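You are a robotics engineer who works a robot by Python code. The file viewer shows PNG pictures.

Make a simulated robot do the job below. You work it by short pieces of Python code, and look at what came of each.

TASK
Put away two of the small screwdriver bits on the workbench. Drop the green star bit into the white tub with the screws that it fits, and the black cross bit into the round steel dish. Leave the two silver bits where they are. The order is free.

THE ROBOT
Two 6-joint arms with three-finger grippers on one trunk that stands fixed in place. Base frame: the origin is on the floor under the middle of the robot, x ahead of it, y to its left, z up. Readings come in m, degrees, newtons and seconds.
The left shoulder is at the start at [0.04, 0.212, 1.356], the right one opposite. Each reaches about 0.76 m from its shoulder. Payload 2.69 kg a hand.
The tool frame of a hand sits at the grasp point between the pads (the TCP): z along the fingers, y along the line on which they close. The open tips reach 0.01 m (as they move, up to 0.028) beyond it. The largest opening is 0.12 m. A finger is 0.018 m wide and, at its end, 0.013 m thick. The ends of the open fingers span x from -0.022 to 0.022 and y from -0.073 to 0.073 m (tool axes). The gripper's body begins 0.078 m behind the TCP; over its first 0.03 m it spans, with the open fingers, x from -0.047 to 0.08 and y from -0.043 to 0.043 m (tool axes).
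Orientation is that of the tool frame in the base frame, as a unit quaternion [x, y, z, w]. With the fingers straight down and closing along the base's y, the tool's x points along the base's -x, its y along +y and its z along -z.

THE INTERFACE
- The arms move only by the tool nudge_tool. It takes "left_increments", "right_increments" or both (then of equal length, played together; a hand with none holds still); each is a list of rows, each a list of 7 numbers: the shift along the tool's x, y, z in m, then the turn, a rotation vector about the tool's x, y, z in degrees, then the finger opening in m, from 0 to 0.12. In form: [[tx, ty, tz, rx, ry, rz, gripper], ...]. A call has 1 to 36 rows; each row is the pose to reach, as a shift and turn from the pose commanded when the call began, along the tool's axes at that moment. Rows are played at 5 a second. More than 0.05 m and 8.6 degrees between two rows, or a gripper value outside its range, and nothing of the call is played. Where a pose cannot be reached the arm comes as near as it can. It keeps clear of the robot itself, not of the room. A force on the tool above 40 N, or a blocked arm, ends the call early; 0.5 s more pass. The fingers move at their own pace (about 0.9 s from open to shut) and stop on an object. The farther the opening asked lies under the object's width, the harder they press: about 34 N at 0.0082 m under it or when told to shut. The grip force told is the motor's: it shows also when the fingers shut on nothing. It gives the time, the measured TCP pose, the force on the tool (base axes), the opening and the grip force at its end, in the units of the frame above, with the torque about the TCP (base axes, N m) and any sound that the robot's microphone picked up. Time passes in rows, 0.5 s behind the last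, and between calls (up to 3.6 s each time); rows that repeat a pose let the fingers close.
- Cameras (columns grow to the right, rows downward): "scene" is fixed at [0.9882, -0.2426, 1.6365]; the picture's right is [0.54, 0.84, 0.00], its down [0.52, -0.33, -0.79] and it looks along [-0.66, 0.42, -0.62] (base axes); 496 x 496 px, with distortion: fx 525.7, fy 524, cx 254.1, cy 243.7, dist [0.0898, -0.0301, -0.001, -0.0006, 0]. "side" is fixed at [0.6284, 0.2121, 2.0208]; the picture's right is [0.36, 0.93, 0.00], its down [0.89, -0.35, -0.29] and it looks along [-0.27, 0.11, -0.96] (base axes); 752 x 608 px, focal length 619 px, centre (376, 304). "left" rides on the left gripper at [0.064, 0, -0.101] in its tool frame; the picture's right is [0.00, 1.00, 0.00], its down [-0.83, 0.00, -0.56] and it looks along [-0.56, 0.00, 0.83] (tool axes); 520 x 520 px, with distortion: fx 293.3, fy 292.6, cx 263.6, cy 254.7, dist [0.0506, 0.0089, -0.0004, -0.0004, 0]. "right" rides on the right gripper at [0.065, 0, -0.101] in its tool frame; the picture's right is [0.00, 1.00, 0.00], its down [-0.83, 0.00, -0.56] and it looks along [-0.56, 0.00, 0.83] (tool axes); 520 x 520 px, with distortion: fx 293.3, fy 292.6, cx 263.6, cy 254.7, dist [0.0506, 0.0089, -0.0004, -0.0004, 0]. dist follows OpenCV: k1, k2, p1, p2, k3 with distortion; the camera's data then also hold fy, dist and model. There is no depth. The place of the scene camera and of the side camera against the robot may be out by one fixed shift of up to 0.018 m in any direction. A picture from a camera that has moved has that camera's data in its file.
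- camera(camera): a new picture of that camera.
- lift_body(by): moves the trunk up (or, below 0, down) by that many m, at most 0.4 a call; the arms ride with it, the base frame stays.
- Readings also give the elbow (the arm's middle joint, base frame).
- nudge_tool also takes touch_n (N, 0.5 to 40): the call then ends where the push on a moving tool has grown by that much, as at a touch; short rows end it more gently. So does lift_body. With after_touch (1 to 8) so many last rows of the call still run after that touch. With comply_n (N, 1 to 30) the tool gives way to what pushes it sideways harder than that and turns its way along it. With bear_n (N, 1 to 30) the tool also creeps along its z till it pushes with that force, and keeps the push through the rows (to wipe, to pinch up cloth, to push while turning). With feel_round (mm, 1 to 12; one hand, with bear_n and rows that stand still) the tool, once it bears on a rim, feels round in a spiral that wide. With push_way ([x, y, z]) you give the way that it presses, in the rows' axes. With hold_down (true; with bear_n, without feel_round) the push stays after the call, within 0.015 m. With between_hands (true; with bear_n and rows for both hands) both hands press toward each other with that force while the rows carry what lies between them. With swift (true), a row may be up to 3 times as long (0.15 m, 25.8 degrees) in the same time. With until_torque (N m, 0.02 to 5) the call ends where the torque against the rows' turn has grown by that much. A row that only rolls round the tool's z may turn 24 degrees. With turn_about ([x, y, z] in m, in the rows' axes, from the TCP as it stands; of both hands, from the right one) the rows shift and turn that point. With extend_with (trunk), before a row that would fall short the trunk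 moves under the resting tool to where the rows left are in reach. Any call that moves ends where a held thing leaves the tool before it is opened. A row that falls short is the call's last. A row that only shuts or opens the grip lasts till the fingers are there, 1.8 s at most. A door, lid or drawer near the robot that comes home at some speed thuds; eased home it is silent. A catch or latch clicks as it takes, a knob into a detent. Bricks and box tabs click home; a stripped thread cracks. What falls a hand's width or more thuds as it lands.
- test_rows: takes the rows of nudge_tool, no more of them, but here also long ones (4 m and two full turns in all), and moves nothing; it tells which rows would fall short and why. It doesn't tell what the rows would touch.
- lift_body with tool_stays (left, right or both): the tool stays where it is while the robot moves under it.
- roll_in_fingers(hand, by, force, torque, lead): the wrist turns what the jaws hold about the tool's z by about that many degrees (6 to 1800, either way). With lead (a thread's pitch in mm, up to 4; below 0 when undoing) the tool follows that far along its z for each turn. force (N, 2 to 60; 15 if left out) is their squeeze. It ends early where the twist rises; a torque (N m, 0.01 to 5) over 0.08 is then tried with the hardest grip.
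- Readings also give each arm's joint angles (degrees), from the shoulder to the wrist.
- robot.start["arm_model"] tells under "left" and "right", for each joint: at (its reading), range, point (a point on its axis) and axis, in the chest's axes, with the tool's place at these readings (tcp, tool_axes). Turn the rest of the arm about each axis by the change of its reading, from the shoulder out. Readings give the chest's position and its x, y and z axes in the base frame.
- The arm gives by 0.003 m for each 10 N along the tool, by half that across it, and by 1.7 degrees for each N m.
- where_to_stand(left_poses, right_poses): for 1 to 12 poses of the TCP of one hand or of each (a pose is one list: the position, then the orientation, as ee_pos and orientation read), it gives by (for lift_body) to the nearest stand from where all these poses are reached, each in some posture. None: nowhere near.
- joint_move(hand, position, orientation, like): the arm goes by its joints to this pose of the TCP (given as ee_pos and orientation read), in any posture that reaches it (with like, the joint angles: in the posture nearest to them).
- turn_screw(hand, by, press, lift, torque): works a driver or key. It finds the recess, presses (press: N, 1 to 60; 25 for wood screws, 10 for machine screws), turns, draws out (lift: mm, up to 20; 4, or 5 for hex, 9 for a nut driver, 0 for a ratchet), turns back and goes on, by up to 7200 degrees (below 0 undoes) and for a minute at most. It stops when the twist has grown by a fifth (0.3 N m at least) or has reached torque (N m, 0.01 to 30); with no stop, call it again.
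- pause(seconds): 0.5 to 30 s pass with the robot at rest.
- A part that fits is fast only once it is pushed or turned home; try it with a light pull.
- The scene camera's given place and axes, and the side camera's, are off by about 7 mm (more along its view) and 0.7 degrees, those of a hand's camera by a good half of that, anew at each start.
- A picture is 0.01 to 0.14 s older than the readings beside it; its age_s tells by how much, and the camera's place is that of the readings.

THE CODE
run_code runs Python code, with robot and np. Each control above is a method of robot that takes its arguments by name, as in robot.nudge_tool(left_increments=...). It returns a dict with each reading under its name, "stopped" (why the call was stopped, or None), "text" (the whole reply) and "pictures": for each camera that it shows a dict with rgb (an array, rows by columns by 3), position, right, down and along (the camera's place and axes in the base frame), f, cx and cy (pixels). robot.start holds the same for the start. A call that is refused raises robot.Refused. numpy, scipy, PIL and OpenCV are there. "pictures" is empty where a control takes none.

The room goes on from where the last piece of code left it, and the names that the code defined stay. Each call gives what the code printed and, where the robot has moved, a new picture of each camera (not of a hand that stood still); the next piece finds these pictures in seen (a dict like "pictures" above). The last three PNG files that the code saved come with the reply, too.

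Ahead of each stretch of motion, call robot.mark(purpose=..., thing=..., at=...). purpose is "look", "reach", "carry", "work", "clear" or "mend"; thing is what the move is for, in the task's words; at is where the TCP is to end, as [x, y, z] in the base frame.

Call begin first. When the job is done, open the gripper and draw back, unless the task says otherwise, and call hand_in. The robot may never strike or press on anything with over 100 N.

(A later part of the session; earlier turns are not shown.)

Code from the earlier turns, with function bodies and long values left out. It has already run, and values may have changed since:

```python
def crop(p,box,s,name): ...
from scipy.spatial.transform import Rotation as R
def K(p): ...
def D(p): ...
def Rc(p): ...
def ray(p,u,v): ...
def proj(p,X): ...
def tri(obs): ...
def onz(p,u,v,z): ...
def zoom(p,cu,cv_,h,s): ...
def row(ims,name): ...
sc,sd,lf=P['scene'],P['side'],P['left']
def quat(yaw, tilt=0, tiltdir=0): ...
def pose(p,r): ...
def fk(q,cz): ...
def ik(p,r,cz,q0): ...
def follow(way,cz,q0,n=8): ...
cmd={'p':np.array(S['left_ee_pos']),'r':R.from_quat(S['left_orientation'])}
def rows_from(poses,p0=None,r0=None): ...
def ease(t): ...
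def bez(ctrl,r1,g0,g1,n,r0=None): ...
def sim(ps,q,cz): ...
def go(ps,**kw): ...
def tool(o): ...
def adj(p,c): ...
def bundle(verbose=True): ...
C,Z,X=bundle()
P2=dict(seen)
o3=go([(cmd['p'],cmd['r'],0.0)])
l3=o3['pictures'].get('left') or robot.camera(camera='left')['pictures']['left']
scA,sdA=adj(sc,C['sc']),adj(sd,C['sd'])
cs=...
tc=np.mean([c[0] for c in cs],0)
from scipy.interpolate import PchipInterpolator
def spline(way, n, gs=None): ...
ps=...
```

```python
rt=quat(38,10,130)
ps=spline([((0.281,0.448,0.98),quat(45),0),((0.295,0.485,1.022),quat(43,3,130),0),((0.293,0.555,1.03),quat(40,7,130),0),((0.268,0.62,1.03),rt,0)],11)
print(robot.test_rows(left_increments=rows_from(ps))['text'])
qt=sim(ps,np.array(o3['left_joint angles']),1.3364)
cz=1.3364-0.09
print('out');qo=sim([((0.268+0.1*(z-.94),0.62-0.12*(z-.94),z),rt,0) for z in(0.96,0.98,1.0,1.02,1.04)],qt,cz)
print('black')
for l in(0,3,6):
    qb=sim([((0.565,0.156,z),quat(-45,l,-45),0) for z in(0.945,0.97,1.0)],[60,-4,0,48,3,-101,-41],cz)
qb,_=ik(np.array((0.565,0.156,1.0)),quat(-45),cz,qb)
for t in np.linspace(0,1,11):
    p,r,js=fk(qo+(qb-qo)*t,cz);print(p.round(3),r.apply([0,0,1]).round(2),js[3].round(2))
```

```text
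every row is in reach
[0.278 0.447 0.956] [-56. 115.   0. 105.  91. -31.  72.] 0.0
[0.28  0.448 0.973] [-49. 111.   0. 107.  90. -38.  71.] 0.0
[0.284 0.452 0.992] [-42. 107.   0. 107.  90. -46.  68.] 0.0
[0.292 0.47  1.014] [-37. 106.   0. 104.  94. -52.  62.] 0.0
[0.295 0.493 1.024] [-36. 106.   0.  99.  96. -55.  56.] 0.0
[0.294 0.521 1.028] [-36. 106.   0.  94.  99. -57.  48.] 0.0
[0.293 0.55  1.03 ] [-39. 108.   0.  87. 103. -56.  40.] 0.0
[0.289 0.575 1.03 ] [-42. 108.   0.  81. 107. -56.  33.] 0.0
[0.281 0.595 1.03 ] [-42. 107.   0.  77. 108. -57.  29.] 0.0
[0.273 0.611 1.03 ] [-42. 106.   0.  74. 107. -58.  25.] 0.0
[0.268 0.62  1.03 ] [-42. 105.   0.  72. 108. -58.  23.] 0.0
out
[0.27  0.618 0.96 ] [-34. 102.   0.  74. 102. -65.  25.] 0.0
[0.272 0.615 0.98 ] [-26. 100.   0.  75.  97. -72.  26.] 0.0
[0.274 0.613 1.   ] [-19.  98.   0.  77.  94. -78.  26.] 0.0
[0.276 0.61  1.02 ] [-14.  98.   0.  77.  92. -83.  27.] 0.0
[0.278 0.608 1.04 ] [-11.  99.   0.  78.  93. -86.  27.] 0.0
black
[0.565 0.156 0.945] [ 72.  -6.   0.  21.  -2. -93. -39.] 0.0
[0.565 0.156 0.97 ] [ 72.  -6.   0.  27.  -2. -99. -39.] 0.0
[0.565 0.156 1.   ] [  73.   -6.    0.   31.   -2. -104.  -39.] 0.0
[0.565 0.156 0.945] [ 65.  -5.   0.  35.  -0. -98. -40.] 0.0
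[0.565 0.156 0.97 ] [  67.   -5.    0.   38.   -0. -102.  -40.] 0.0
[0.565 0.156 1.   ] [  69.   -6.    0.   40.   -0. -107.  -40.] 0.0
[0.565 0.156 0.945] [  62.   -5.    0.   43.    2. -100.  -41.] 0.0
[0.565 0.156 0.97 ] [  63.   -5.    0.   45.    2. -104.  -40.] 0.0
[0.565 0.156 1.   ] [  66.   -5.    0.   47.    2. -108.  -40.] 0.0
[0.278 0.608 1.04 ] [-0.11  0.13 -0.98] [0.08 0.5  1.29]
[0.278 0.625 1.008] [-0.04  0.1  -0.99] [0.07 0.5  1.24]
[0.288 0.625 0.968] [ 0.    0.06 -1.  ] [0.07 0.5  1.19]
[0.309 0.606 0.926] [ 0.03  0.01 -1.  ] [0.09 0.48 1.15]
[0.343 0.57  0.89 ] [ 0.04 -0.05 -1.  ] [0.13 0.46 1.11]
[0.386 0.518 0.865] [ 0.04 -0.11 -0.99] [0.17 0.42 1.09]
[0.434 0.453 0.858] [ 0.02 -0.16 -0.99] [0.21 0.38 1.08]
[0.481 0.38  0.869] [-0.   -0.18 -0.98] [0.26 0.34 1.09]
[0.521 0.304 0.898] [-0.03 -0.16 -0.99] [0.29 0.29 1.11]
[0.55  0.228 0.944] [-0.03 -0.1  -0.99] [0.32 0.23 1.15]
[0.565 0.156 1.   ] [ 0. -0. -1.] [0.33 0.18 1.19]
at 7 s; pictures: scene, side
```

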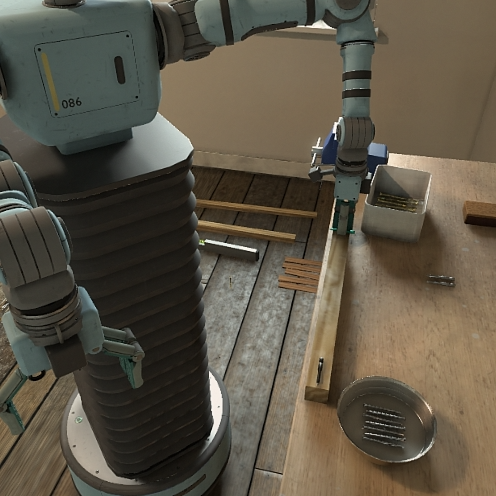

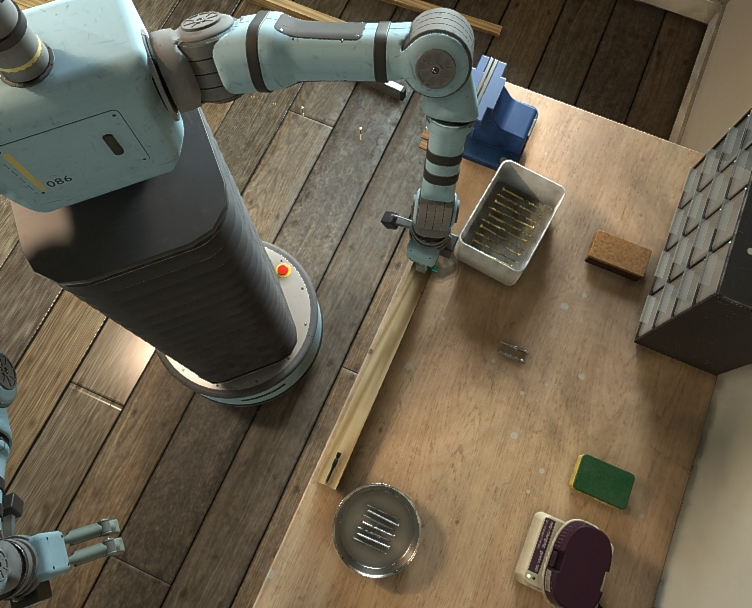

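```python
robot.mark(purpose='carry',thing='green star bit',at=[0.268,0.62,0.94])
o4=go(ps)
```

```text
time: 10.0
left_ee_pos: [0.2662, 0.6208, 1.0298]
left_orientation: [-0.327, 0.941, 0.081, -0.029]
left_ft_force: [0.5, 0.3, -0.2]
left_ft_torque: [0.03, 0.0, 0.02]
left_width: 0.007
left_finger_force: 33.7
left_joint angles: [-41.2, 104.4, 0.0, 72.5, 106.5, -58.8, 23.3]
left_elbow: [0.1097, 0.4962, 1.3745]
left joints allow a turn about the tool's z of: [190.0, -150.0]
trunk travel left (down, up): [-0.463, 0.034]
chest position: [-0.0004, -0.0003, 1.3364]
chest axes: [[1.0, 0.0, -0.0002], [0.0, 1.0, -0.0004], [0.0002, 0.0004, 1.0]]
at 10 s; pictures: scene, left, side
```

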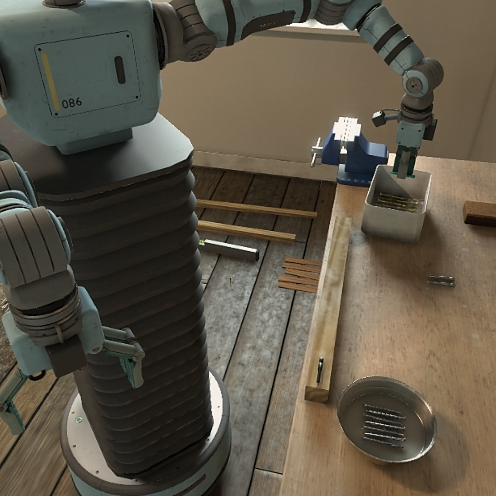

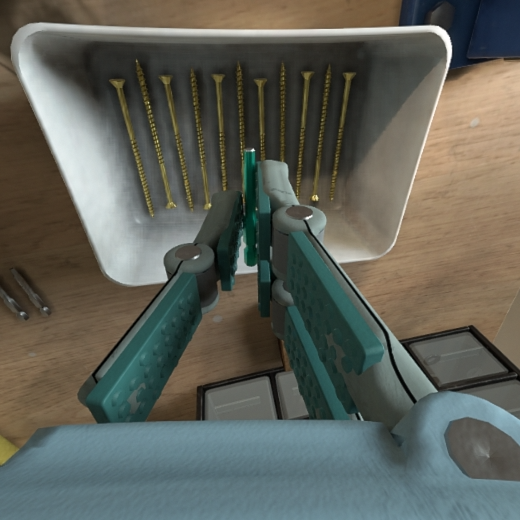

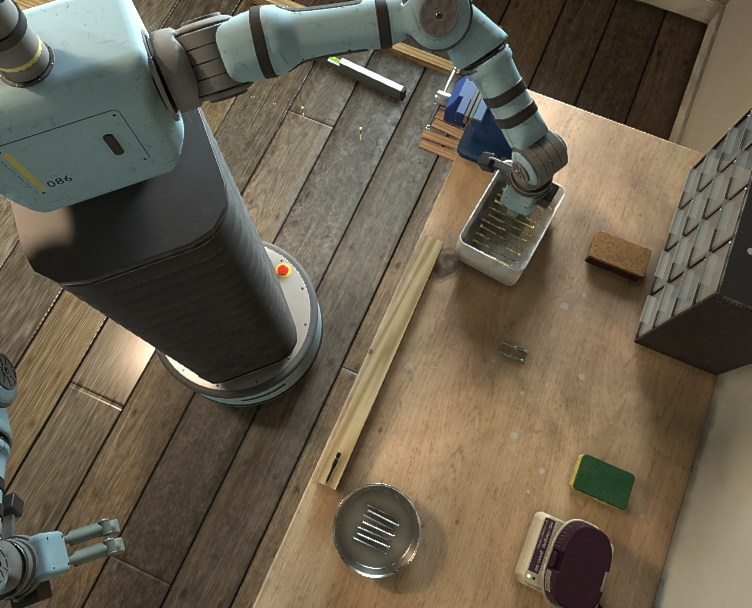

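```python
P4=dict(seen)
o=robot.lift_body(by=-0.095)
print(o['left_ee_pos'],o['chest position'],o['stopped'],o['left_ft_force'],o['left_width'])
cmd['p']=cmd['p']+[0,0,o['chest position'][2]-o4['chest position'][2]]
cz=o['chest position'][2]
if o['stopped'] is None:
    robot.mark(purpose='clear',thing='green star bit',at=list(map(float,cmd['p'])))
    o5=go([(cmd['p'],cmd['r'],0.025)])
```

```text
[0.2652, 0.6201, 0.9344] [0.0009, 0.0005, 1.2412] None [0.1, -0.4, -0.9] 0.007
time: 12.3
left_ee_pos: [0.2665, 0.6208, 0.933]
left_orientation: [-0.327, 0.941, 0.081, -0.03]
left_ft_force: [0.2, 0.2, 0.2]
left_mean force: [0.02, -0.07, 0.24]
left_ft_torque: [-0.02, 0.01, 0.0]
left_width: 0.0251
left_finger_force: 0.1
left_joint angles: [-41.8, 104.7, 0.0, 72.2, 107.1, -58.4, 23.0]
left_elbow: [0.1108, 0.4963, 1.2784]
left joints allow a turn about the tool's z of: [190.0, -150.0]
trunk travel left (down, up): [-0.368, 0.129]
chest position: [0.0011, 0.0005, 1.2414]
chest axes: [[1.0, 0.0, -0.0001], [0.0, 1.0, -0.0003], [0.0001, 0.0003, 1.0]]
at 12 s; pictures: scene, right, left, side
```

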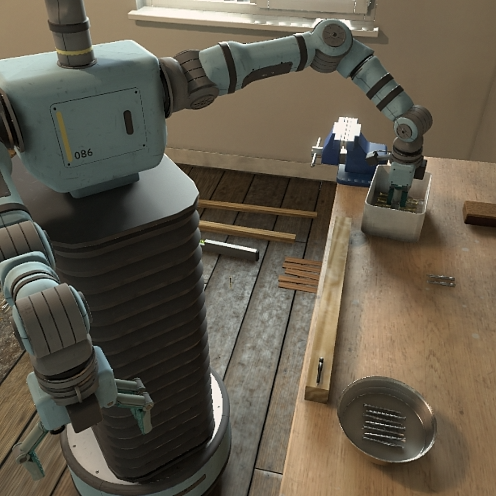

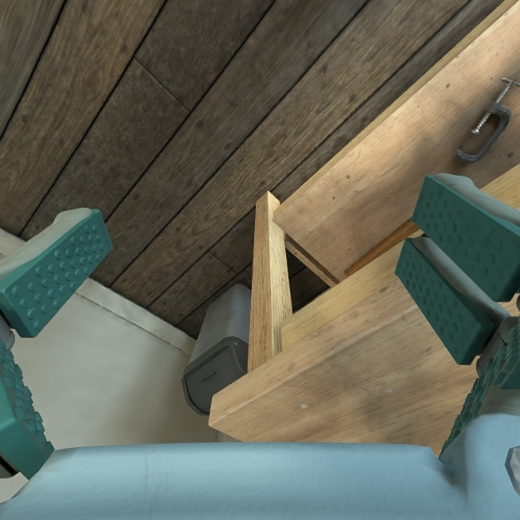

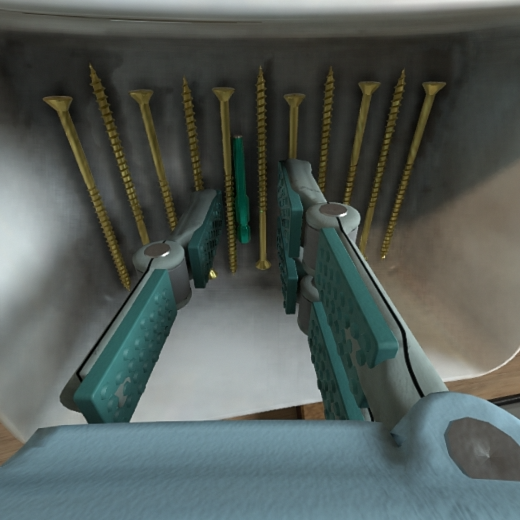

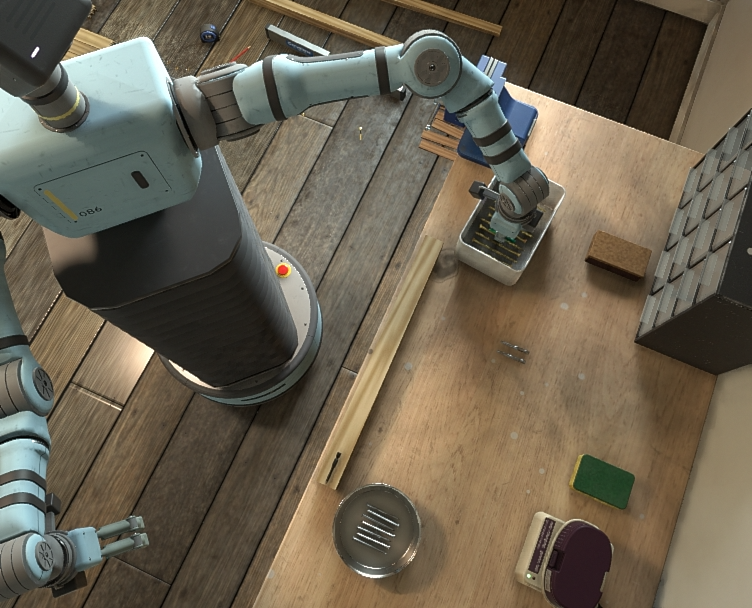

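```python
cz=1.2414
psA=spline([((0.272,0.615,0.99),rt,0.025),((0.278,0.609,1.04),rt,0.025)],5)
print(robot.test_rows(left_increments=rows_from(psA))['text'])
qa=sim(psA,np.array(o5['left_joint angles']),cz)
for pB,rB in[((0.36,0.56,1.05),quat(22,10,80)),((0.39,0.53,1.05),quat(15,12,60)),((0.43,0.48,1.05),quat(5,15,45))]:
    qB,e=ik(np.array(pB),rB,cz,[30,65,0,80,75,-110,10]);print(pB,qB.round(0),round(e,1))
    for t in np.linspace(0,1,7):
        p,r,js=fk(qa+(qB-qa)*t,cz);print('   ',p.round(3),r.apply([0,0,1]).round(2),js[3].round(2))
```

```text
every row is in reach
[0.269 0.619 0.949] [-36. 103.   0.  73. 103. -63.  24.] 0.0
[0.271 0.617 0.974] [-25. 100.   0.  75.  96. -72.  26.] 0.0
[0.273 0.614 1.002] [-16.  97.   0.  77.  92. -81.  26.] 0.0
[0.276 0.611 1.026] [-12.  98.   0.  77.  92. -85.  26.] 0.0
[0.278 0.609 1.04 ] [-11. 100.   0.  77.  93. -86.  26.] 0.0
(0.36, 0.56, 1.05) [  33.   65.    0.   84.   52. -115.   11.] 10.0
    [0.278 0.609 1.04 ] [-0.11  0.13 -0.98] [0.08 0.5  1.29]
    [0.278 0.608 1.035] [-0.09  0.13 -0.99] [0.07 0.5  1.26]
    [0.284 0.605 1.03 ] [-0.07  0.13 -0.99] [0.07 0.5  1.23]
    [0.295 0.598 1.027] [-0.04  0.14 -0.99] [0.08 0.5  1.21]
    [0.312 0.589 1.029] [-0.01  0.15 -0.99] [0.09 0.5  1.19]
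    [0.333 0.576 1.035] [ 0.03  0.16 -0.99] [0.11 0.49 1.17]
    [0.356 0.561 1.047] [ 0.07  0.17 -0.98] [0.13 0.48 1.15]
(0.39, 0.53, 1.05) [  35.   60.    0.   89.   48. -115.    8.] 11.3
    [0.278 0.609 1.04 ] [-0.11  0.13 -0.98] [0.08 0.5  1.29]
    [0.279 0.605 1.03 ] [-0.09  0.13 -0.99] [0.07 0.5  1.26]
    [0.289 0.597 1.022] [-0.05  0.13 -0.99] [0.07 0.5  1.23]
    [0.306 0.586 1.018] [-0.01  0.13 -0.99] [0.08 0.5  1.2 ]
    [0.33  0.571 1.02 ] [ 0.03  0.14 -0.99] [0.1  0.49 1.17]
    [0.357 0.553 1.029] [ 0.09  0.16 -0.98] [0.12 0.48 1.15]
    [0.387 0.532 1.046] [ 0.15  0.17 -0.97] [0.15 0.46 1.14]
(0.43, 0.48, 1.05) [  38.   51.    0.   93.   42. -115.    2.] 18.0
    [0.278 0.609 1.04 ] [-0.11  0.13 -0.98] [0.08 0.5  1.29]
    [0.281 0.601 1.022] [-0.08  0.12 -0.99] [0.07 0.5  1.25]
    [0.296 0.587 1.008] [-0.04  0.12 -0.99] [0.07 0.5  1.21]
    [0.321 0.568 1.001] [ 0.02  0.12 -0.99] [0.09 0.5  1.18]
    [0.354 0.544 1.003] [ 0.09  0.13 -0.99] [0.11 0.48 1.15]
    [0.391 0.516 1.017] [ 0.17  0.15 -0.97] [0.14 0.46 1.12]
    [0.428 0.485 1.043] [ 0.26  0.16 -0.95] [0.18 0.44 1.11]
at 12 s; pictures: scene, side
```

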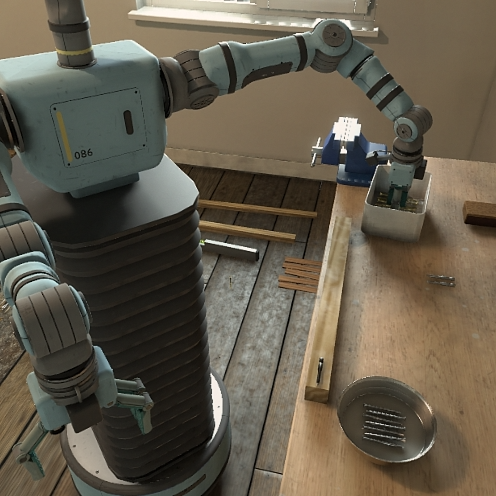

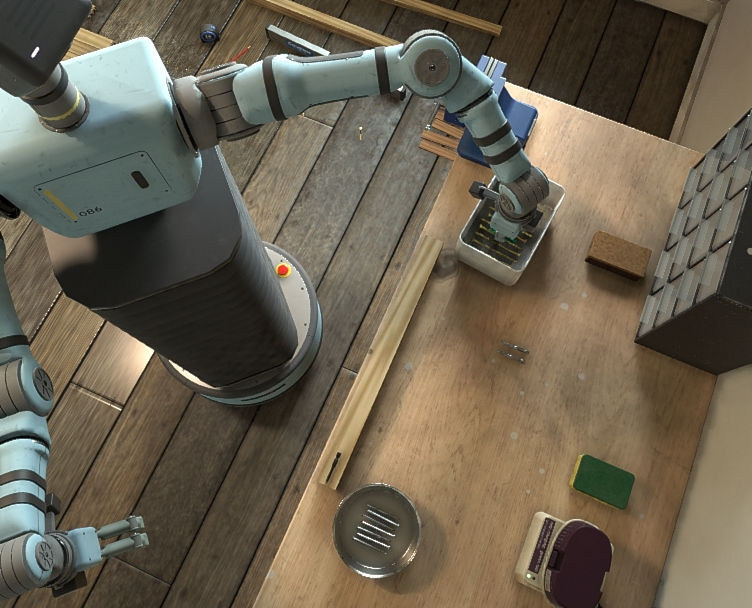

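```python
pB,rB=np.array((0.40,0.53,1.03)),quat(15,15,40)
qB,e=ik(pB,rB,cz,[30,65,0,80,55,-110,10]);print(qB.round(0),e)
for t in np.linspace(0,1,7):
    p,r,js=fk(qa+(qB-qa)*t,cz);print('   ',p.round(3),r.apply([0,0,1]).round(2),js[3].round(2))
save=dict(cmd);cmd.update(p=pB,r=rB)
wayB=[((0.505,0.35,1.005),quat(-15,12,20),0.025),((0.5647,0.156,0.99),quat(-45),0.025)]
sim(spline(wayB,14),qB,cz);cmd.update(save)
```

```text
[  33.   59.    0.   88.   48. -110.    9.] 2.328174697224029e-13
    [0.278 0.609 1.04 ] [-0.11  0.13 -0.98] [0.08 0.5  1.29]
    [0.281 0.606 1.027] [-0.08  0.13 -0.99] [0.07 0.5  1.26]
    [0.292 0.598 1.017] [-0.04  0.13 -0.99] [0.07 0.5  1.22]
    [0.312 0.586 1.01 ] [ 0.01  0.13 -0.99] [0.08 0.5  1.19]
    [0.337 0.571 1.008] [ 0.07  0.14 -0.99] [0.09 0.49 1.17]
    [0.368 0.552 1.015] [ 0.13  0.15 -0.98] [0.12 0.48 1.14]
    [0.4  0.53 1.03] [ 0.2   0.17 -0.97] [0.15 0.46 1.13]
[0.408 0.519 1.028] [  35.   56.    0.   88.   45. -111.    7.] 0.0
[0.42  0.502 1.025] [  37.   52.    0.   88.   41. -114.    4.] 0.0
[0.435 0.48  1.022] [  39.   47.    0.   89.   37. -115.    1.] 2.5
[0.452 0.453 1.018] [  40.   42.    0.   89.   34. -115.   -3.] 8.3
[0.47  0.422 1.013] [  42.   36.    0.   87.   29. -115.   -8.] 13.4
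[0.488 0.388 1.009] [  45.   29.    0.   85.   23. -115.  -14.] 16.8
[0.504 0.353 1.005] [  48.   22.    0.   81.   16. -115.  -20.] 17.7
[0.518 0.317 1.002] [  51.   15.    0.   76.   10. -115.  -26.] 16.1
[0.531 0.281 0.999] [  55.    9.    0.   70.    5. -115.  -30.] 11.9
[0.542 0.247 0.996] [  58.    4.    0.   64.    2. -115.  -34.] 5.2
[0.551 0.216 0.994] [  61.    0.    0.   58.   -0. -114.  -36.] 0.0
[0.558 0.19  0.992] [  65.   -3.    0.   49.   -2. -111.  -38.] 0.0
[0.562 0.169 0.991] [  69.   -5.    0.   39.   -2. -107.  -39.] 0.0
[0.565 0.156 0.99 ] [  73.   -6.    0.   31.   -2. -104.  -39.] 0.0
at 12 s; pictures: none, as the robot has not moved
```

```python
cmd.update(p=pB,r=rB)
wayB=[((0.485,0.45,1.008),quat(-3,16,30),0.025),((0.553,0.32,0.996),quat(-24,11,15),0.025),((0.5647,0.156,0.99),quat(-45),0.025)]
q=qB;worst=0;q6=0
for p,r,g_ in spline(wayB,15):
    q,e=ik(p,r,cz,q);worst=max(worst,e);q6=min(q6,q[5]);print(p.round(3),q.round(0),round(e,1))
cmd.update(save)
if worst<0.5:
    robot.mark(purpose='clear',thing='green star bit',at=[0.278,0.609,1.04])
    o6=go(psA)
    robot.mark(purpose='reach',thing='black cross bit',at=[0.5647,0.156,0.99])
    o7=robot.joint_move(hand='left',position=list(map(float,pB)),orientation=list(map(float,rB.as_quat())),like=list(map(float,qB)))
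    print(o7['text'])
    if o7['stopped'] is None:
        cmd.update(p=pB,r=rB)
        ps=spline(wayB,15)
        t=robot.test_rows(left_increments=rows_from(ps))['text'];print(t)
        if t.startswith('every') and o7['left_joint angles'][1]<80: o8=go(ps)
```

```text
[0.41  0.523 1.027] [  35.   56.    0.   87.   45. -111.    6.] 0.0
[0.426 0.511 1.023] [  37.   51.    0.   86.   40. -112.    2.] 0.0
[0.445 0.494 1.018] [  40.   46.    0.   85.   35. -112.   -3.] 0.0
[0.466 0.473 1.012] [  43.   41.    0.   83.   29. -112.   -8.] 0.0
[0.486 0.448 1.008] [  46.   35.    0.   80.   23. -113.  -14.] 0.0
[0.508 0.419 1.004] [  49.   29.    0.   76.   18. -112.  -19.] 0.0
[0.529 0.385 1.001] [  53.   23.    0.   71.   13. -111.  -25.] 0.0
[0.546 0.349 0.998] [  56.   17.    0.   66.    9. -110.  -29.] 0.0
[0.554 0.314 0.996] [  58.   12.    0.   63.    6. -111.  -32.] 0.0
[0.558 0.279 0.994] [  59.    8.    0.   60.    4. -111.  -35.] 0.0
[0.561 0.246 0.992] [  61.    4.    0.   56.    1. -111.  -37.] 0.0
[0.563 0.215 0.991] [  64.    0.    0.   50.   -0. -110.  -38.] 0.0
[0.564 0.189 0.991] [  67.   -3.    0.   44.   -1. -108.  -39.] 0.0
[0.565 0.169 0.99 ] [  70.   -5.    0.   37.   -2. -106.  -39.] 0.0
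[0.565 0.156 0.99 ] [  73.   -6.    0.   31.   -2. -104.  -39.] 0.0
time: 13.8
left_ee_pos: [0.2754, 0.6103, 1.0382]
left_orientation: [-0.327, 0.941, 0.081, -0.029]
left_ft_force: [-0.5, -0.5, -1.0]
left_ft_torque: [-0.03, 0.01, 0.01]
left_width: 0.0251
left_finger_force: 0.0
left_joint angles: [-9.3, 98.7, 0.0, 77.2, 91.7, -87.3, 26.3]
left_elbow: [0.0763, 0.4993, 1.2787]
left joints allow a turn about the tool's z of: [190.0, -140.0]
trunk travel left (down, up): [-0.368, 0.129]
chest position: [0.001, 0.0003, 1.2414]
chest axes: [[1.0, 0.0, -0.0001], [0.0, 1.0, -0.0001], [0.0001, 0.0001, 1.0]]
time: 15.4
left_ee_pos: [0.4002, 0.5303, 1.0288]
left_orientation: [-0.13, 0.983, 0.07, 0.11]
left_ft_force: [0.5, 0.8, 0.0]
left_ft_torque: [0.04, 0.02, -0.04]
left_width: 0.0251
left_finger_force: 0.0
left_joint angles: [33.3, 58.6, 0.0, 88.0, 47.8, -110.0, 8.7]
left_elbow: [0.1474, 0.4577, 1.1267]
right_ee_pos: [0.5528, -0.2122, 1.0223]
right_orientation: [0.0, 1.0, -0.001, 0.0]
right_ft_force: [-1.6, 0.4, -0.2]
right_ft_torque: [-0.02, -0.02, 0.01]
right_width: 0.1201
right_finger_force: 0.1
right_joint angles: [69.9, 0.0, 0.0, 45.1, 0.0, -115.0, 0.0]
right_elbow: [0.3255, -0.2094, 1.1632]
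trunk travel left (down, up): [-0.368, 0.129]
chest position: [0.0011, 0.0006, 1.241]
chest axes: [[1.0, -0.0002, -0.0001], [0.0002, 1.0, -0.0003], [0.0001, 0.0003, 1.0]]
every row is in reach
time: 18.8
left_ee_pos: [0.5636, 0.1562, 0.9902]
left_orientation: [0.382, 0.924, 0.001, -0.003]
left_ft_force: [-0.6, 0.4, 0.4]
left_ft_torque: [0.01, 0.02, 0.02]
left_width: 0.0251
left_finger_force: 0.1
left_joint angles: [73.5, -6.2, 0.0, 29.2, -1.9, -103.0, -39.4]
left_elbow: [0.3267, 0.1785, 1.1866]
left joints allow a turn about the tool's z of: [130.0, -210.0]
trunk travel left (down, up): [-0.368, 0.129]
chest position: [0.0005, -0.0006, 1.2413]
chest axes: [[1.0, 0.0, -0.0003], [0.0, 1.0, 0.0003], [0.0003, -0.0003, 1.0]]
at 19 s; pictures: scene, left, side
```

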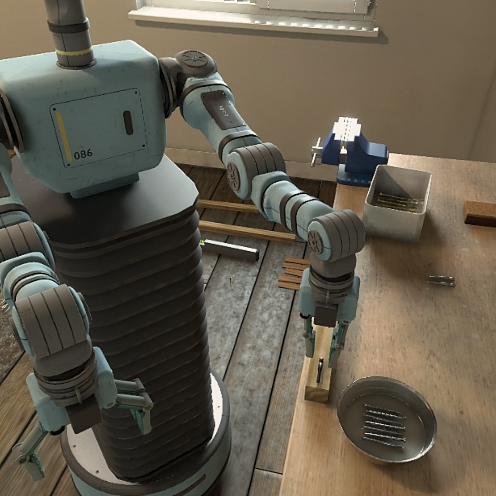

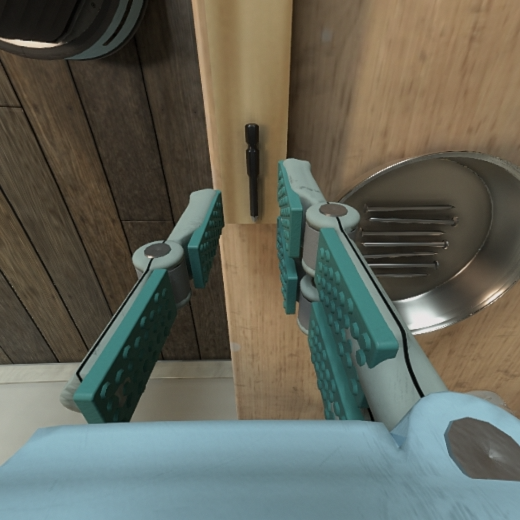

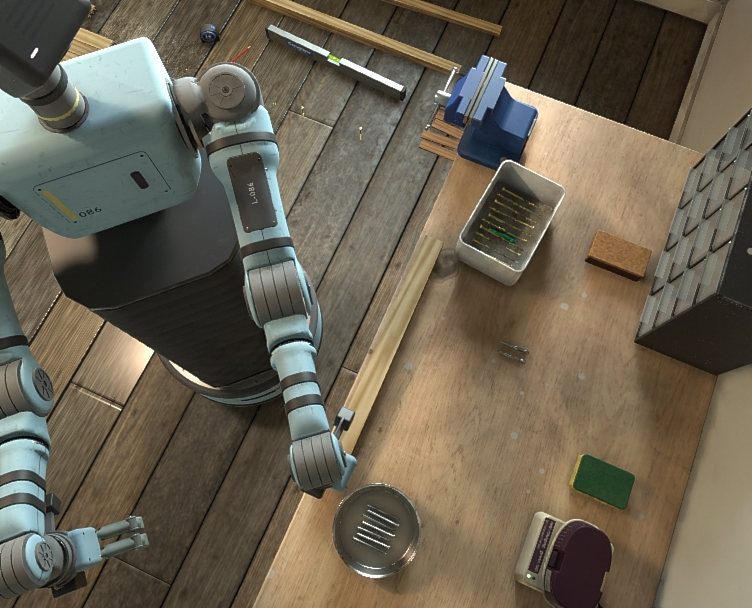

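```python
P8=dict(seen);l8=adj(P8['left'],C['h'])
zoom(l8,252,175,65,7).save('a.png')
im=l8['rgb'].astype(float).mean(2)
for v in range(120,222,6):
    w=np.where(im[v,238:268]<70)[0]+238
    print(v,(w.min(),w.max(),w.mean()) if len(w) else None)
a=onz(l8,251.5,124.5,0.9215);b=onz(l8,254,218,0.9215);print(a,b,(a+b)/2,np.degrees(np.arctan2(*(b-a)[[1,0]])),np.linalg.norm(b-a))
```

```text
120 None
126 (np.int64(245), np.int64(258), np.float64(252.0))
132 (np.int64(245), np.int64(258), np.float64(251.5))
138 (np.int64(246), np.int64(262), np.float64(254.0))
144 (np.int64(248), np.int64(263), np.float64(255.5))
150 (np.int64(246), np.int64(263), np.float64(254.5))
156 (np.int64(246), np.int64(265), np.float64(255.5))
162 (np.int64(246), np.int64(265), np.float64(255.5))
168 (np.int64(247), np.int64(265), np.float64(256.0))
174 (np.int64(248), np.int64(264), np.float64(256.0))
180 (np.int64(249), np.int64(263), np.float64(256.0))
186 (np.int64(249), np.int64(263), np.float64(256.0))
192 (np.int64(250), np.int64(263), np.float64(256.5))
198 (np.int64(250), np.int64(263), np.float64(256.5))
204 (np.int64(250), np.int64(263), np.float64(256.5))
210 (np.int64(250), np.int64(263), np.float64(256.5))
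216 (np.int64(253), np.int64(262), np.float64(257.5))
[0.54607772 0.17641904 0.9215    ] [0.58405541 0.13845895 0.9215    ] [0.56506656 0.157439   0.9215    ] -44.98672082007173 0.053696118686386934
at 19 s; pictures: a.png
```

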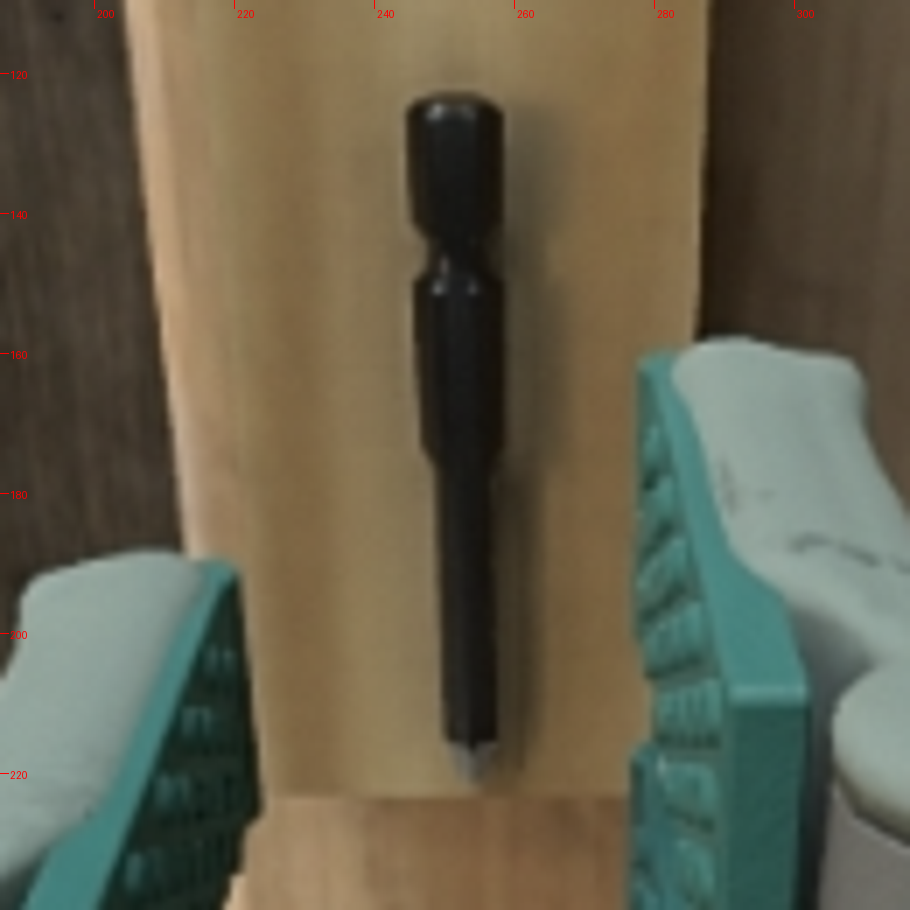

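```python
g=np.array([0.5640,0.1585]);p0=cmd['p'][:2].copy();rk=quat(-45)
zs=[.986,.981,.976,.971,.966,.961,.956,.952,.949,.947,.946,.945,.944,.943,.942,.941]
ps=[(np.r_[p0+(g-p0)*min(1,(i+1)/5),z],rk,0.016) for i,z in enumerate(zs)]
t=robot.test_rows(left_increments=rows_from(ps))['text'];print(t)
if t.startswith('every'):
    robot.mark(purpose='reach',thing='black cross bit',at=[0.564,0.1585,0.945])
    o9=go(ps,touch_n=2.5)
```

```text
every row is in reach
time: 22.0
left_ee_pos: [0.5646, 0.158, 0.9464]
left_orientation: [0.382, 0.924, 0.0, -0.002]
left_ft_force: [-0.1, -0.8, 0.9]
left_ft_torque: [-0.02, 0.0, 0.03]
left_width: 0.0159
left_finger_force: 0.0
left_joint angles: [73.0, -5.9, 0.0, 19.8, -1.8, -93.1, -39.4]
left_elbow: [0.3295, 0.1821, 1.1808]
left joints allow a turn about the tool's z of: [130.0, -210.0]
trunk travel left (down, up): [-0.368, 0.129]
chest position: [0.0003, -0.0002, 1.2413]
chest axes: [[1.0, 0.0, -0.0002], [0.0, 1.0, 0.0], [0.0002, 0.0, 1.0]]
stopped in row 14 (left hand): the force on the tool changed by as much as was asked; the commanded pose now lies on the row's line, as far along as the tool got
at 22 s; pictures: scene, left, side
```

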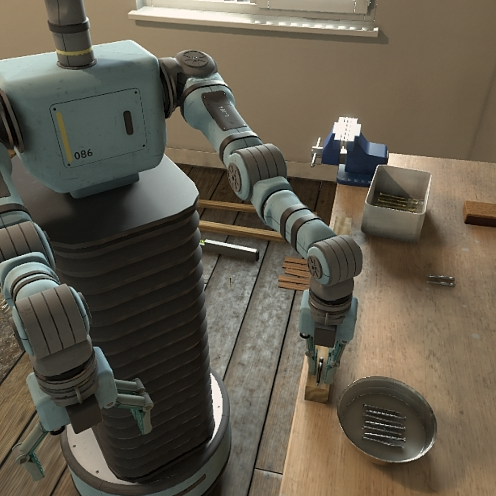

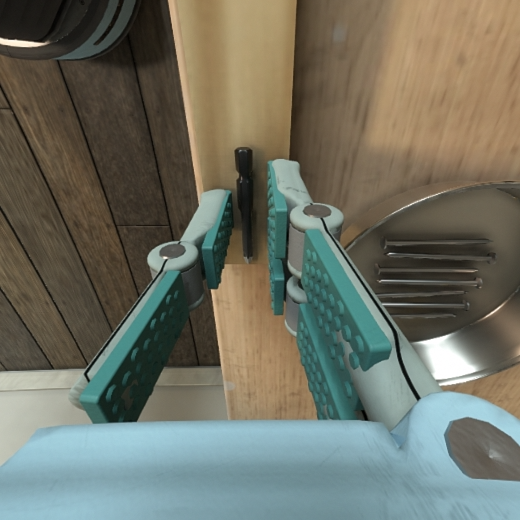

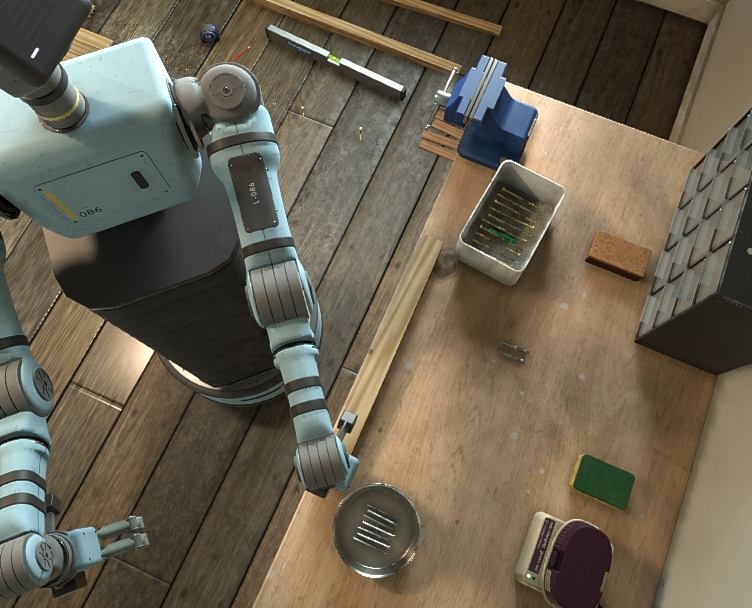

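```python
P9=dict(seen)
cmd.update(p=np.array([0.564,0.1585,0.9455]),r=rk)
o10=go([(cmd['p']+rk.apply([0,-0.0015,0]),rk,0.0)])
rd=quat(-35,32,0)
ps=spline([((0.568,0.158,0.975),quat(-45,2,0),0),((0.612,0.17,0.985),quat(-41,14,0),0),((0.66,0.185,0.966),quat(-37,27,0),0),((0.673,0.189,0.94),rd,0)],10)
print(robot.test_rows(left_increments=rows_from(ps))['text'])
sim(ps,np.array(o10['left_joint angles']),cz)
dc=X['dish_c']
for p,r,_ in ps:
    Q=p+r.apply([[.028,0,.028],[-.032,0,.028],[.022,.017,.026],[0.009,-.017,.026],[.022,.03,-.02],[.08,0,-.078]])
    print([(round(float(np.linalg.norm(x[:2]-dc[:2])),3),round(float(x[2]),3)) for x in Q])
```

```text
time: 22.8
left_ee_pos: [0.5639, 0.1574, 0.9496]
left_orientation: [0.381, 0.924, 0.002, -0.001]
left_ft_force: [0.1, 1.2, 8.7]
left_ft_torque: [0.06, 0.04, -0.01]
left_width: 0.0003
left_finger_force: 27.3
left_joint angles: [71.4, -6.1, 0.0, 24.1, -2.2, -95.7, -39.4]
left_elbow: [0.323, 0.1823, 1.1754]
left joints allow a turn about the tool's z of: [130.0, -210.0]
trunk travel left (down, up): [-0.368, 0.129]
chest position: [0.0001, -0.0007, 1.2394]
chest axes: [[1.0, 0.0, 0.0005], [0.0, 1.0, 0.0003], [-0.0005, -0.0003, 1.0]]
every row is in reach
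[0.563 0.157 0.956] [ 69.  -6.   0.  30.  -2. -99. -40.] 0.0
[0.566 0.158 0.971] [  69.   -6.    0.   34.   -2. -102.  -40.] 0.0
[0.574 0.159 0.979] [  69.   -6.    0.   36.   -3. -102.  -40.] 0.0
[0.592 0.164 0.983] [ 69.  -5.   0.  38.  -3. -98. -39.] 0.0
[0.613 0.17  0.985] [ 68.  -5.   0.  38.  -3. -92. -37.] 0.0
[0.634 0.177 0.981] [ 68.  -4.   0.  37.  -3. -85. -36.] 0.0
[0.652 0.182 0.972] [ 67.  -3.   0.  34.  -3. -77. -35.] 0.0
[0.663 0.186 0.962] [ 66.  -3.   0.  33.  -2. -71. -34.] 0.0
[0.67  0.188 0.949] [ 65.  -3.   0.  31.  -2. -65. -33.] 0.0
[0.673 0.189 0.94 ] [ 64.  -3.   0.  30.  -2. -62. -32.] 0.0
[(0.144, 0.928), (0.115, 0.929), (0.127, 0.93), (0.147, 0.93), (0.118, 0.976), (0.183, 1.034)]
[(0.141, 0.943), (0.112, 0.944), (0.124, 0.945), (0.144, 0.945), (0.116, 0.991), (0.181, 1.048)]
[(0.132, 0.949), (0.103, 0.952), (0.116, 0.952), (0.135, 0.951), (0.11, 0.999), (0.178, 1.053)]
[(0.111, 0.953), (0.082, 0.959), (0.096, 0.957), (0.114, 0.955), (0.095, 1.004), (0.168, 1.051)]
[(0.087, 0.953), (0.059, 0.964), (0.073, 0.958), (0.089, 0.955), (0.078, 1.005), (0.156, 1.045)]
[(0.065, 0.947), (0.039, 0.963), (0.053, 0.954), (0.065, 0.95), (0.064, 1.0), (0.143, 1.033)]
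[(0.045, 0.937), (0.026, 0.957), (0.037, 0.946), (0.043, 0.941), (0.053, 0.991), (0.132, 1.017)]
[(0.034, 0.927), (0.025, 0.95), (0.03, 0.936), (0.029, 0.931), (0.048, 0.98), (0.126, 1.001)]
[(0.027, 0.913), (0.027, 0.938), (0.028, 0.923), (0.021, 0.918), (0.046, 0.966), (0.122, 0.983)]
[(0.025, 0.904), (0.029, 0.93), (0.028, 0.914), (0.017, 0.909), (0.045, 0.957), (0.12, 0.971)]
at 23 s; pictures: scene, left, side
```

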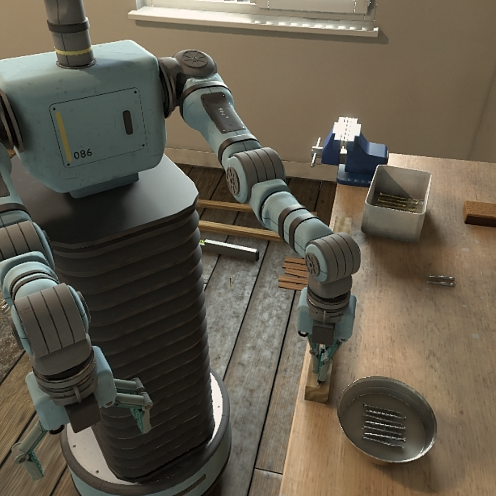

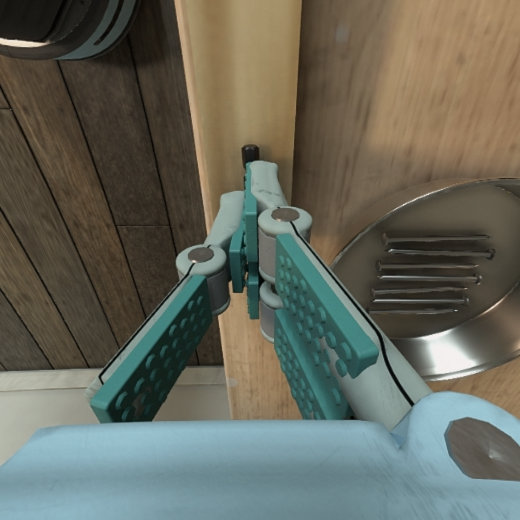

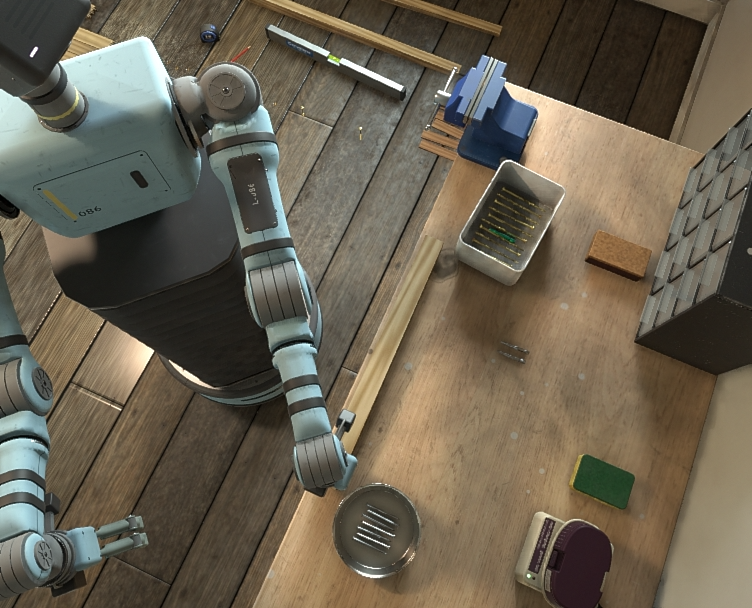

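```python
P10=dict(seen)
cmd['p'][2]=0.9467
robot.mark(purpose='mend',thing='black cross bit',at=[0.563,0.1575,0.956])
p=cmd['p'].copy()
o11=go([(p+[0,0,.005],rk,0.0),(p+[0,0,.009],rk,0.0),(p+[0,0,.0095],rk,0.015)])
l11=o11['pictures'].get('left') or robot.camera(camera='left')['pictures']['left']
row([zoom(P9['left'],252,210,70,4),zoom(P10['left'],252,210,70,4),zoom(l11,252,210,70,4)],'a.png')
```

```text
time: 23.8
left_ee_pos: [0.5637, 0.1562, 0.9538]
left_orientation: [0.382, 0.924, 0.0, -0.001]
left_ft_force: [-0.7, -0.5, -0.5]
left_ft_torque: [0.02, 0.02, 0.0]
left_width: 0.0151
left_finger_force: 0.1
left_joint angles: [70.7, -6.2, 0.0, 26.9, -2.2, -97.9, -39.4]
left_elbow: [0.3221, 0.1814, 1.1723]
left joints allow a turn about the tool's z of: [130.0, -210.0]
trunk travel left (down, up): [-0.368, 0.129]
chest position: [-0.0003, -0.0, 1.2412]
chest axes: [[1.0, 0.0, -0.0001], [0.0, 1.0, 0.0001], [0.0001, -0.0001, 1.0]]
at 24 s; pictures: scene, left, side, a.png
```

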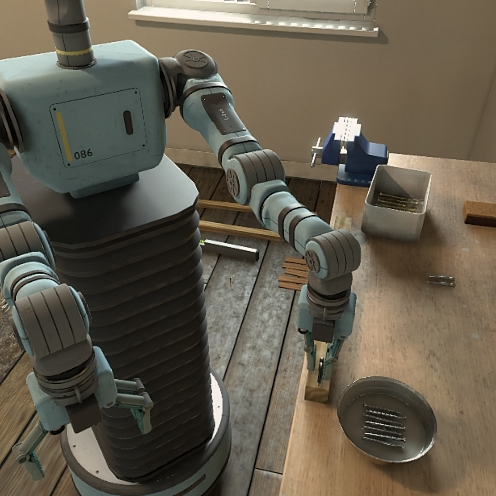

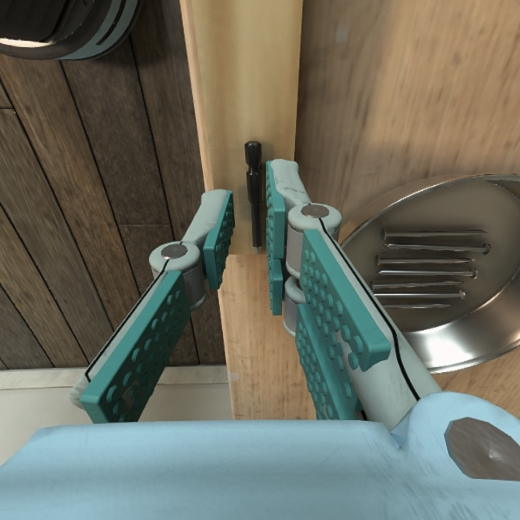

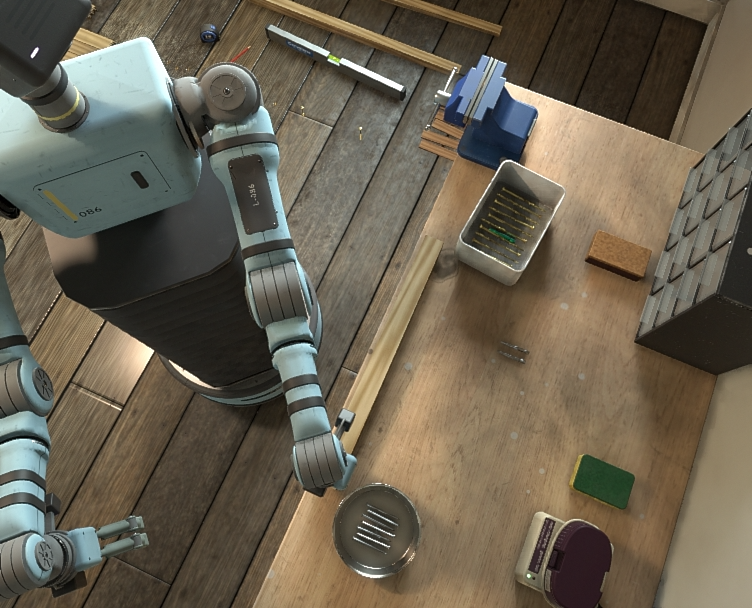

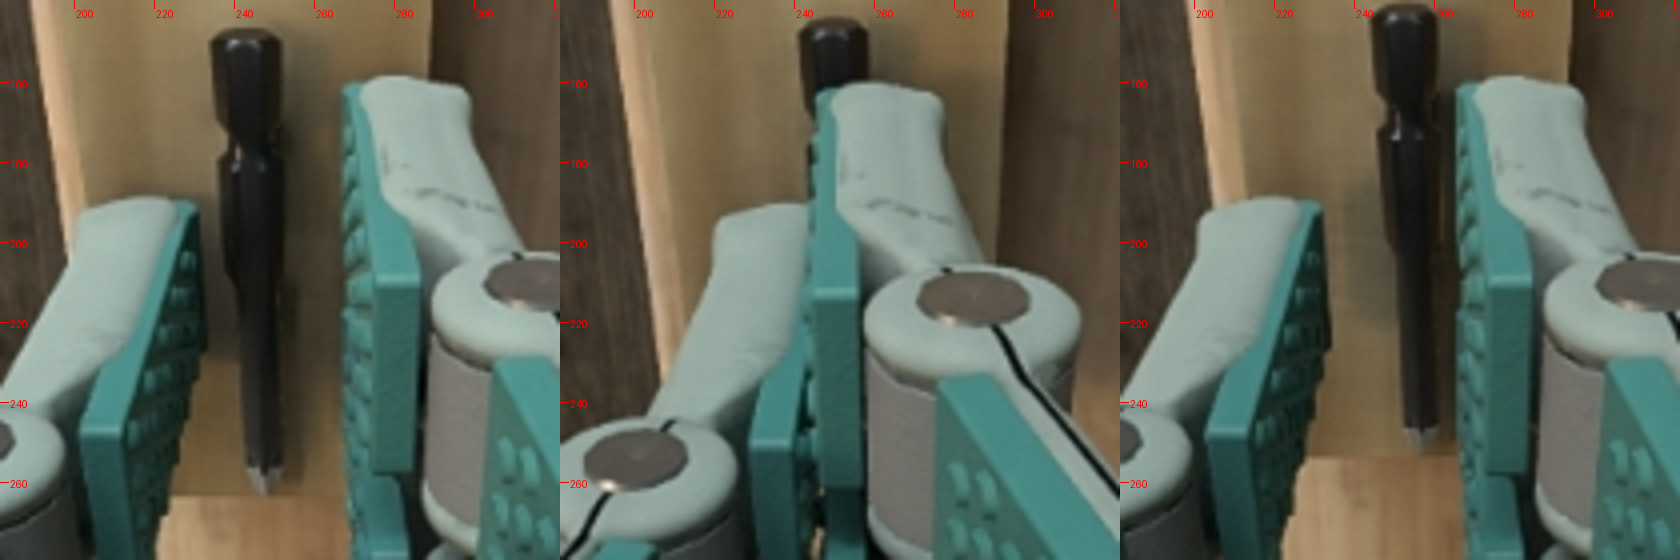

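```python
la=adj(l11,C['h']);tp,tr=tool(o11)
a=onz(la,252.3,142,0.9215);b=onz(la,256.5,252,0.9215)
at_,bt_=tr.inv().apply(a-tp),tr.inv().apply(b-tp);print(a,b,at_,bt_)
tgt=at_+(bt_-at_)/np.linalg.norm(bt_-at_)*0.020;print(tgt)
cmd['p']=tp.copy()
p=cmd['p']+rk.apply([tgt[0],tgt[1]*0.7,0])
robot.mark(purpose='mend',thing='black cross bit',at=[float(p[0]),float(p[1]),0.944])
ps=[((cmd['p']+p)/2-[0,0,.0005],rk,.015)]+[(np.r_[p[:2],z],rk,0.015) for z in(.9515,.949,.9465,.945,.9438,.9438)]
o12=go(ps,touch_n=12)
```

```text
[0.54445887 0.1760466  0.9215    ] [0.58483821 0.13659521 0.9215    ] [0.02757883 0.0004903  0.03235067] [-0.02887075  0.00106992  0.03224588]
[0.00757992 0.00069564 0.03231354]
time: 25.3
left_ee_pos: [0.5578, 0.1628, 0.945]
left_orientation: [0.382, 0.924, 0.0, -0.001]
left_ft_force: [0.4, -0.6, 1.5]
left_ft_torque: [-0.03, -0.07, 0.01]
left_width: 0.0151
left_finger_force: 0.1
left_joint angles: [66.7, -5.6, 0.0, 33.4, -2.4, -100.3, -40.2]
left_elbow: [0.3158, 0.1836, 1.1504]
left joints allow a turn about the tool's z of: [130.0, -210.0]
trunk travel left (down, up): [-0.368, 0.129]
chest position: [-0.0001, -0.0001, 1.2412]
chest axes: [[1.0, 0.0, -0.0002], [0.0, 1.0, 0.0002], [0.0002, -0.0002, 1.0]]
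at 25 s; pictures: scene, left, side
```

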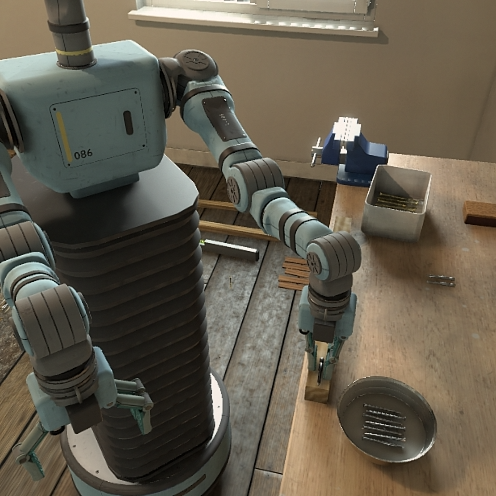

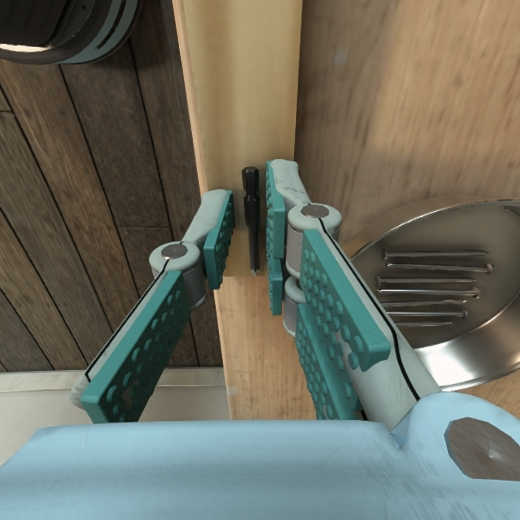

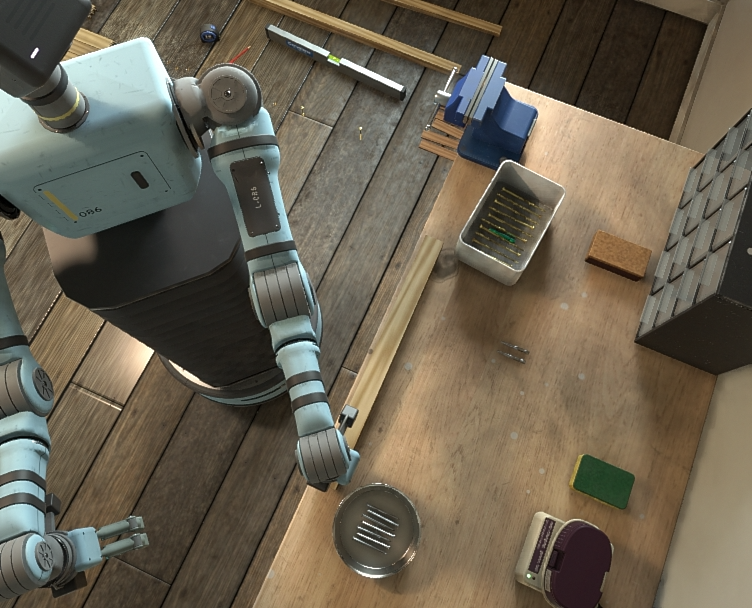

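```python
p=cmd['p'].copy()
o13=go([(p-[0,0,.001],rk,0.015),(p-[0,0,.002],rk,0.0105),(p-[0,0,.002],rk,0.0065),(p-[0,0,.002],rk,0.002)])
l13=o13['pictures'].get('left') or robot.camera(camera='left')['pictures']['left']
zoom(l13,252,220,75,6).save('a.png')
```

```text
time: 31.6
left_ee_pos: [0.5563, 0.1626, 0.9447]
left_orientation: [0.381, 0.924, 0.001, 0.001]
left_ft_force: [-0.4, -1.2, 5.1]
left_mean force: [-0.48, -0.38, 4.63]
left_ft_torque: [-0.02, 0.01, 0.0]
left_width: 0.0072
left_finger_force: 10.4
left_joint angles: [66.3, -5.5, 0.0, 34.1, -2.3, -100.5, -40.3]
left_elbow: [0.317, 0.1833, 1.1465]
left joints allow a turn about the tool's z of: [130.0, -210.0]
trunk travel left (down, up): [-0.368, 0.129]
chest position: [-0.0012, 0.0005, 1.2404]
chest axes: [[1.0, 0.0, 0.0005], [0.0, 1.0, 0.0003], [-0.0005, -0.0003, 1.0]]
at 32 s; pictures: scene, left, side, a.png
```

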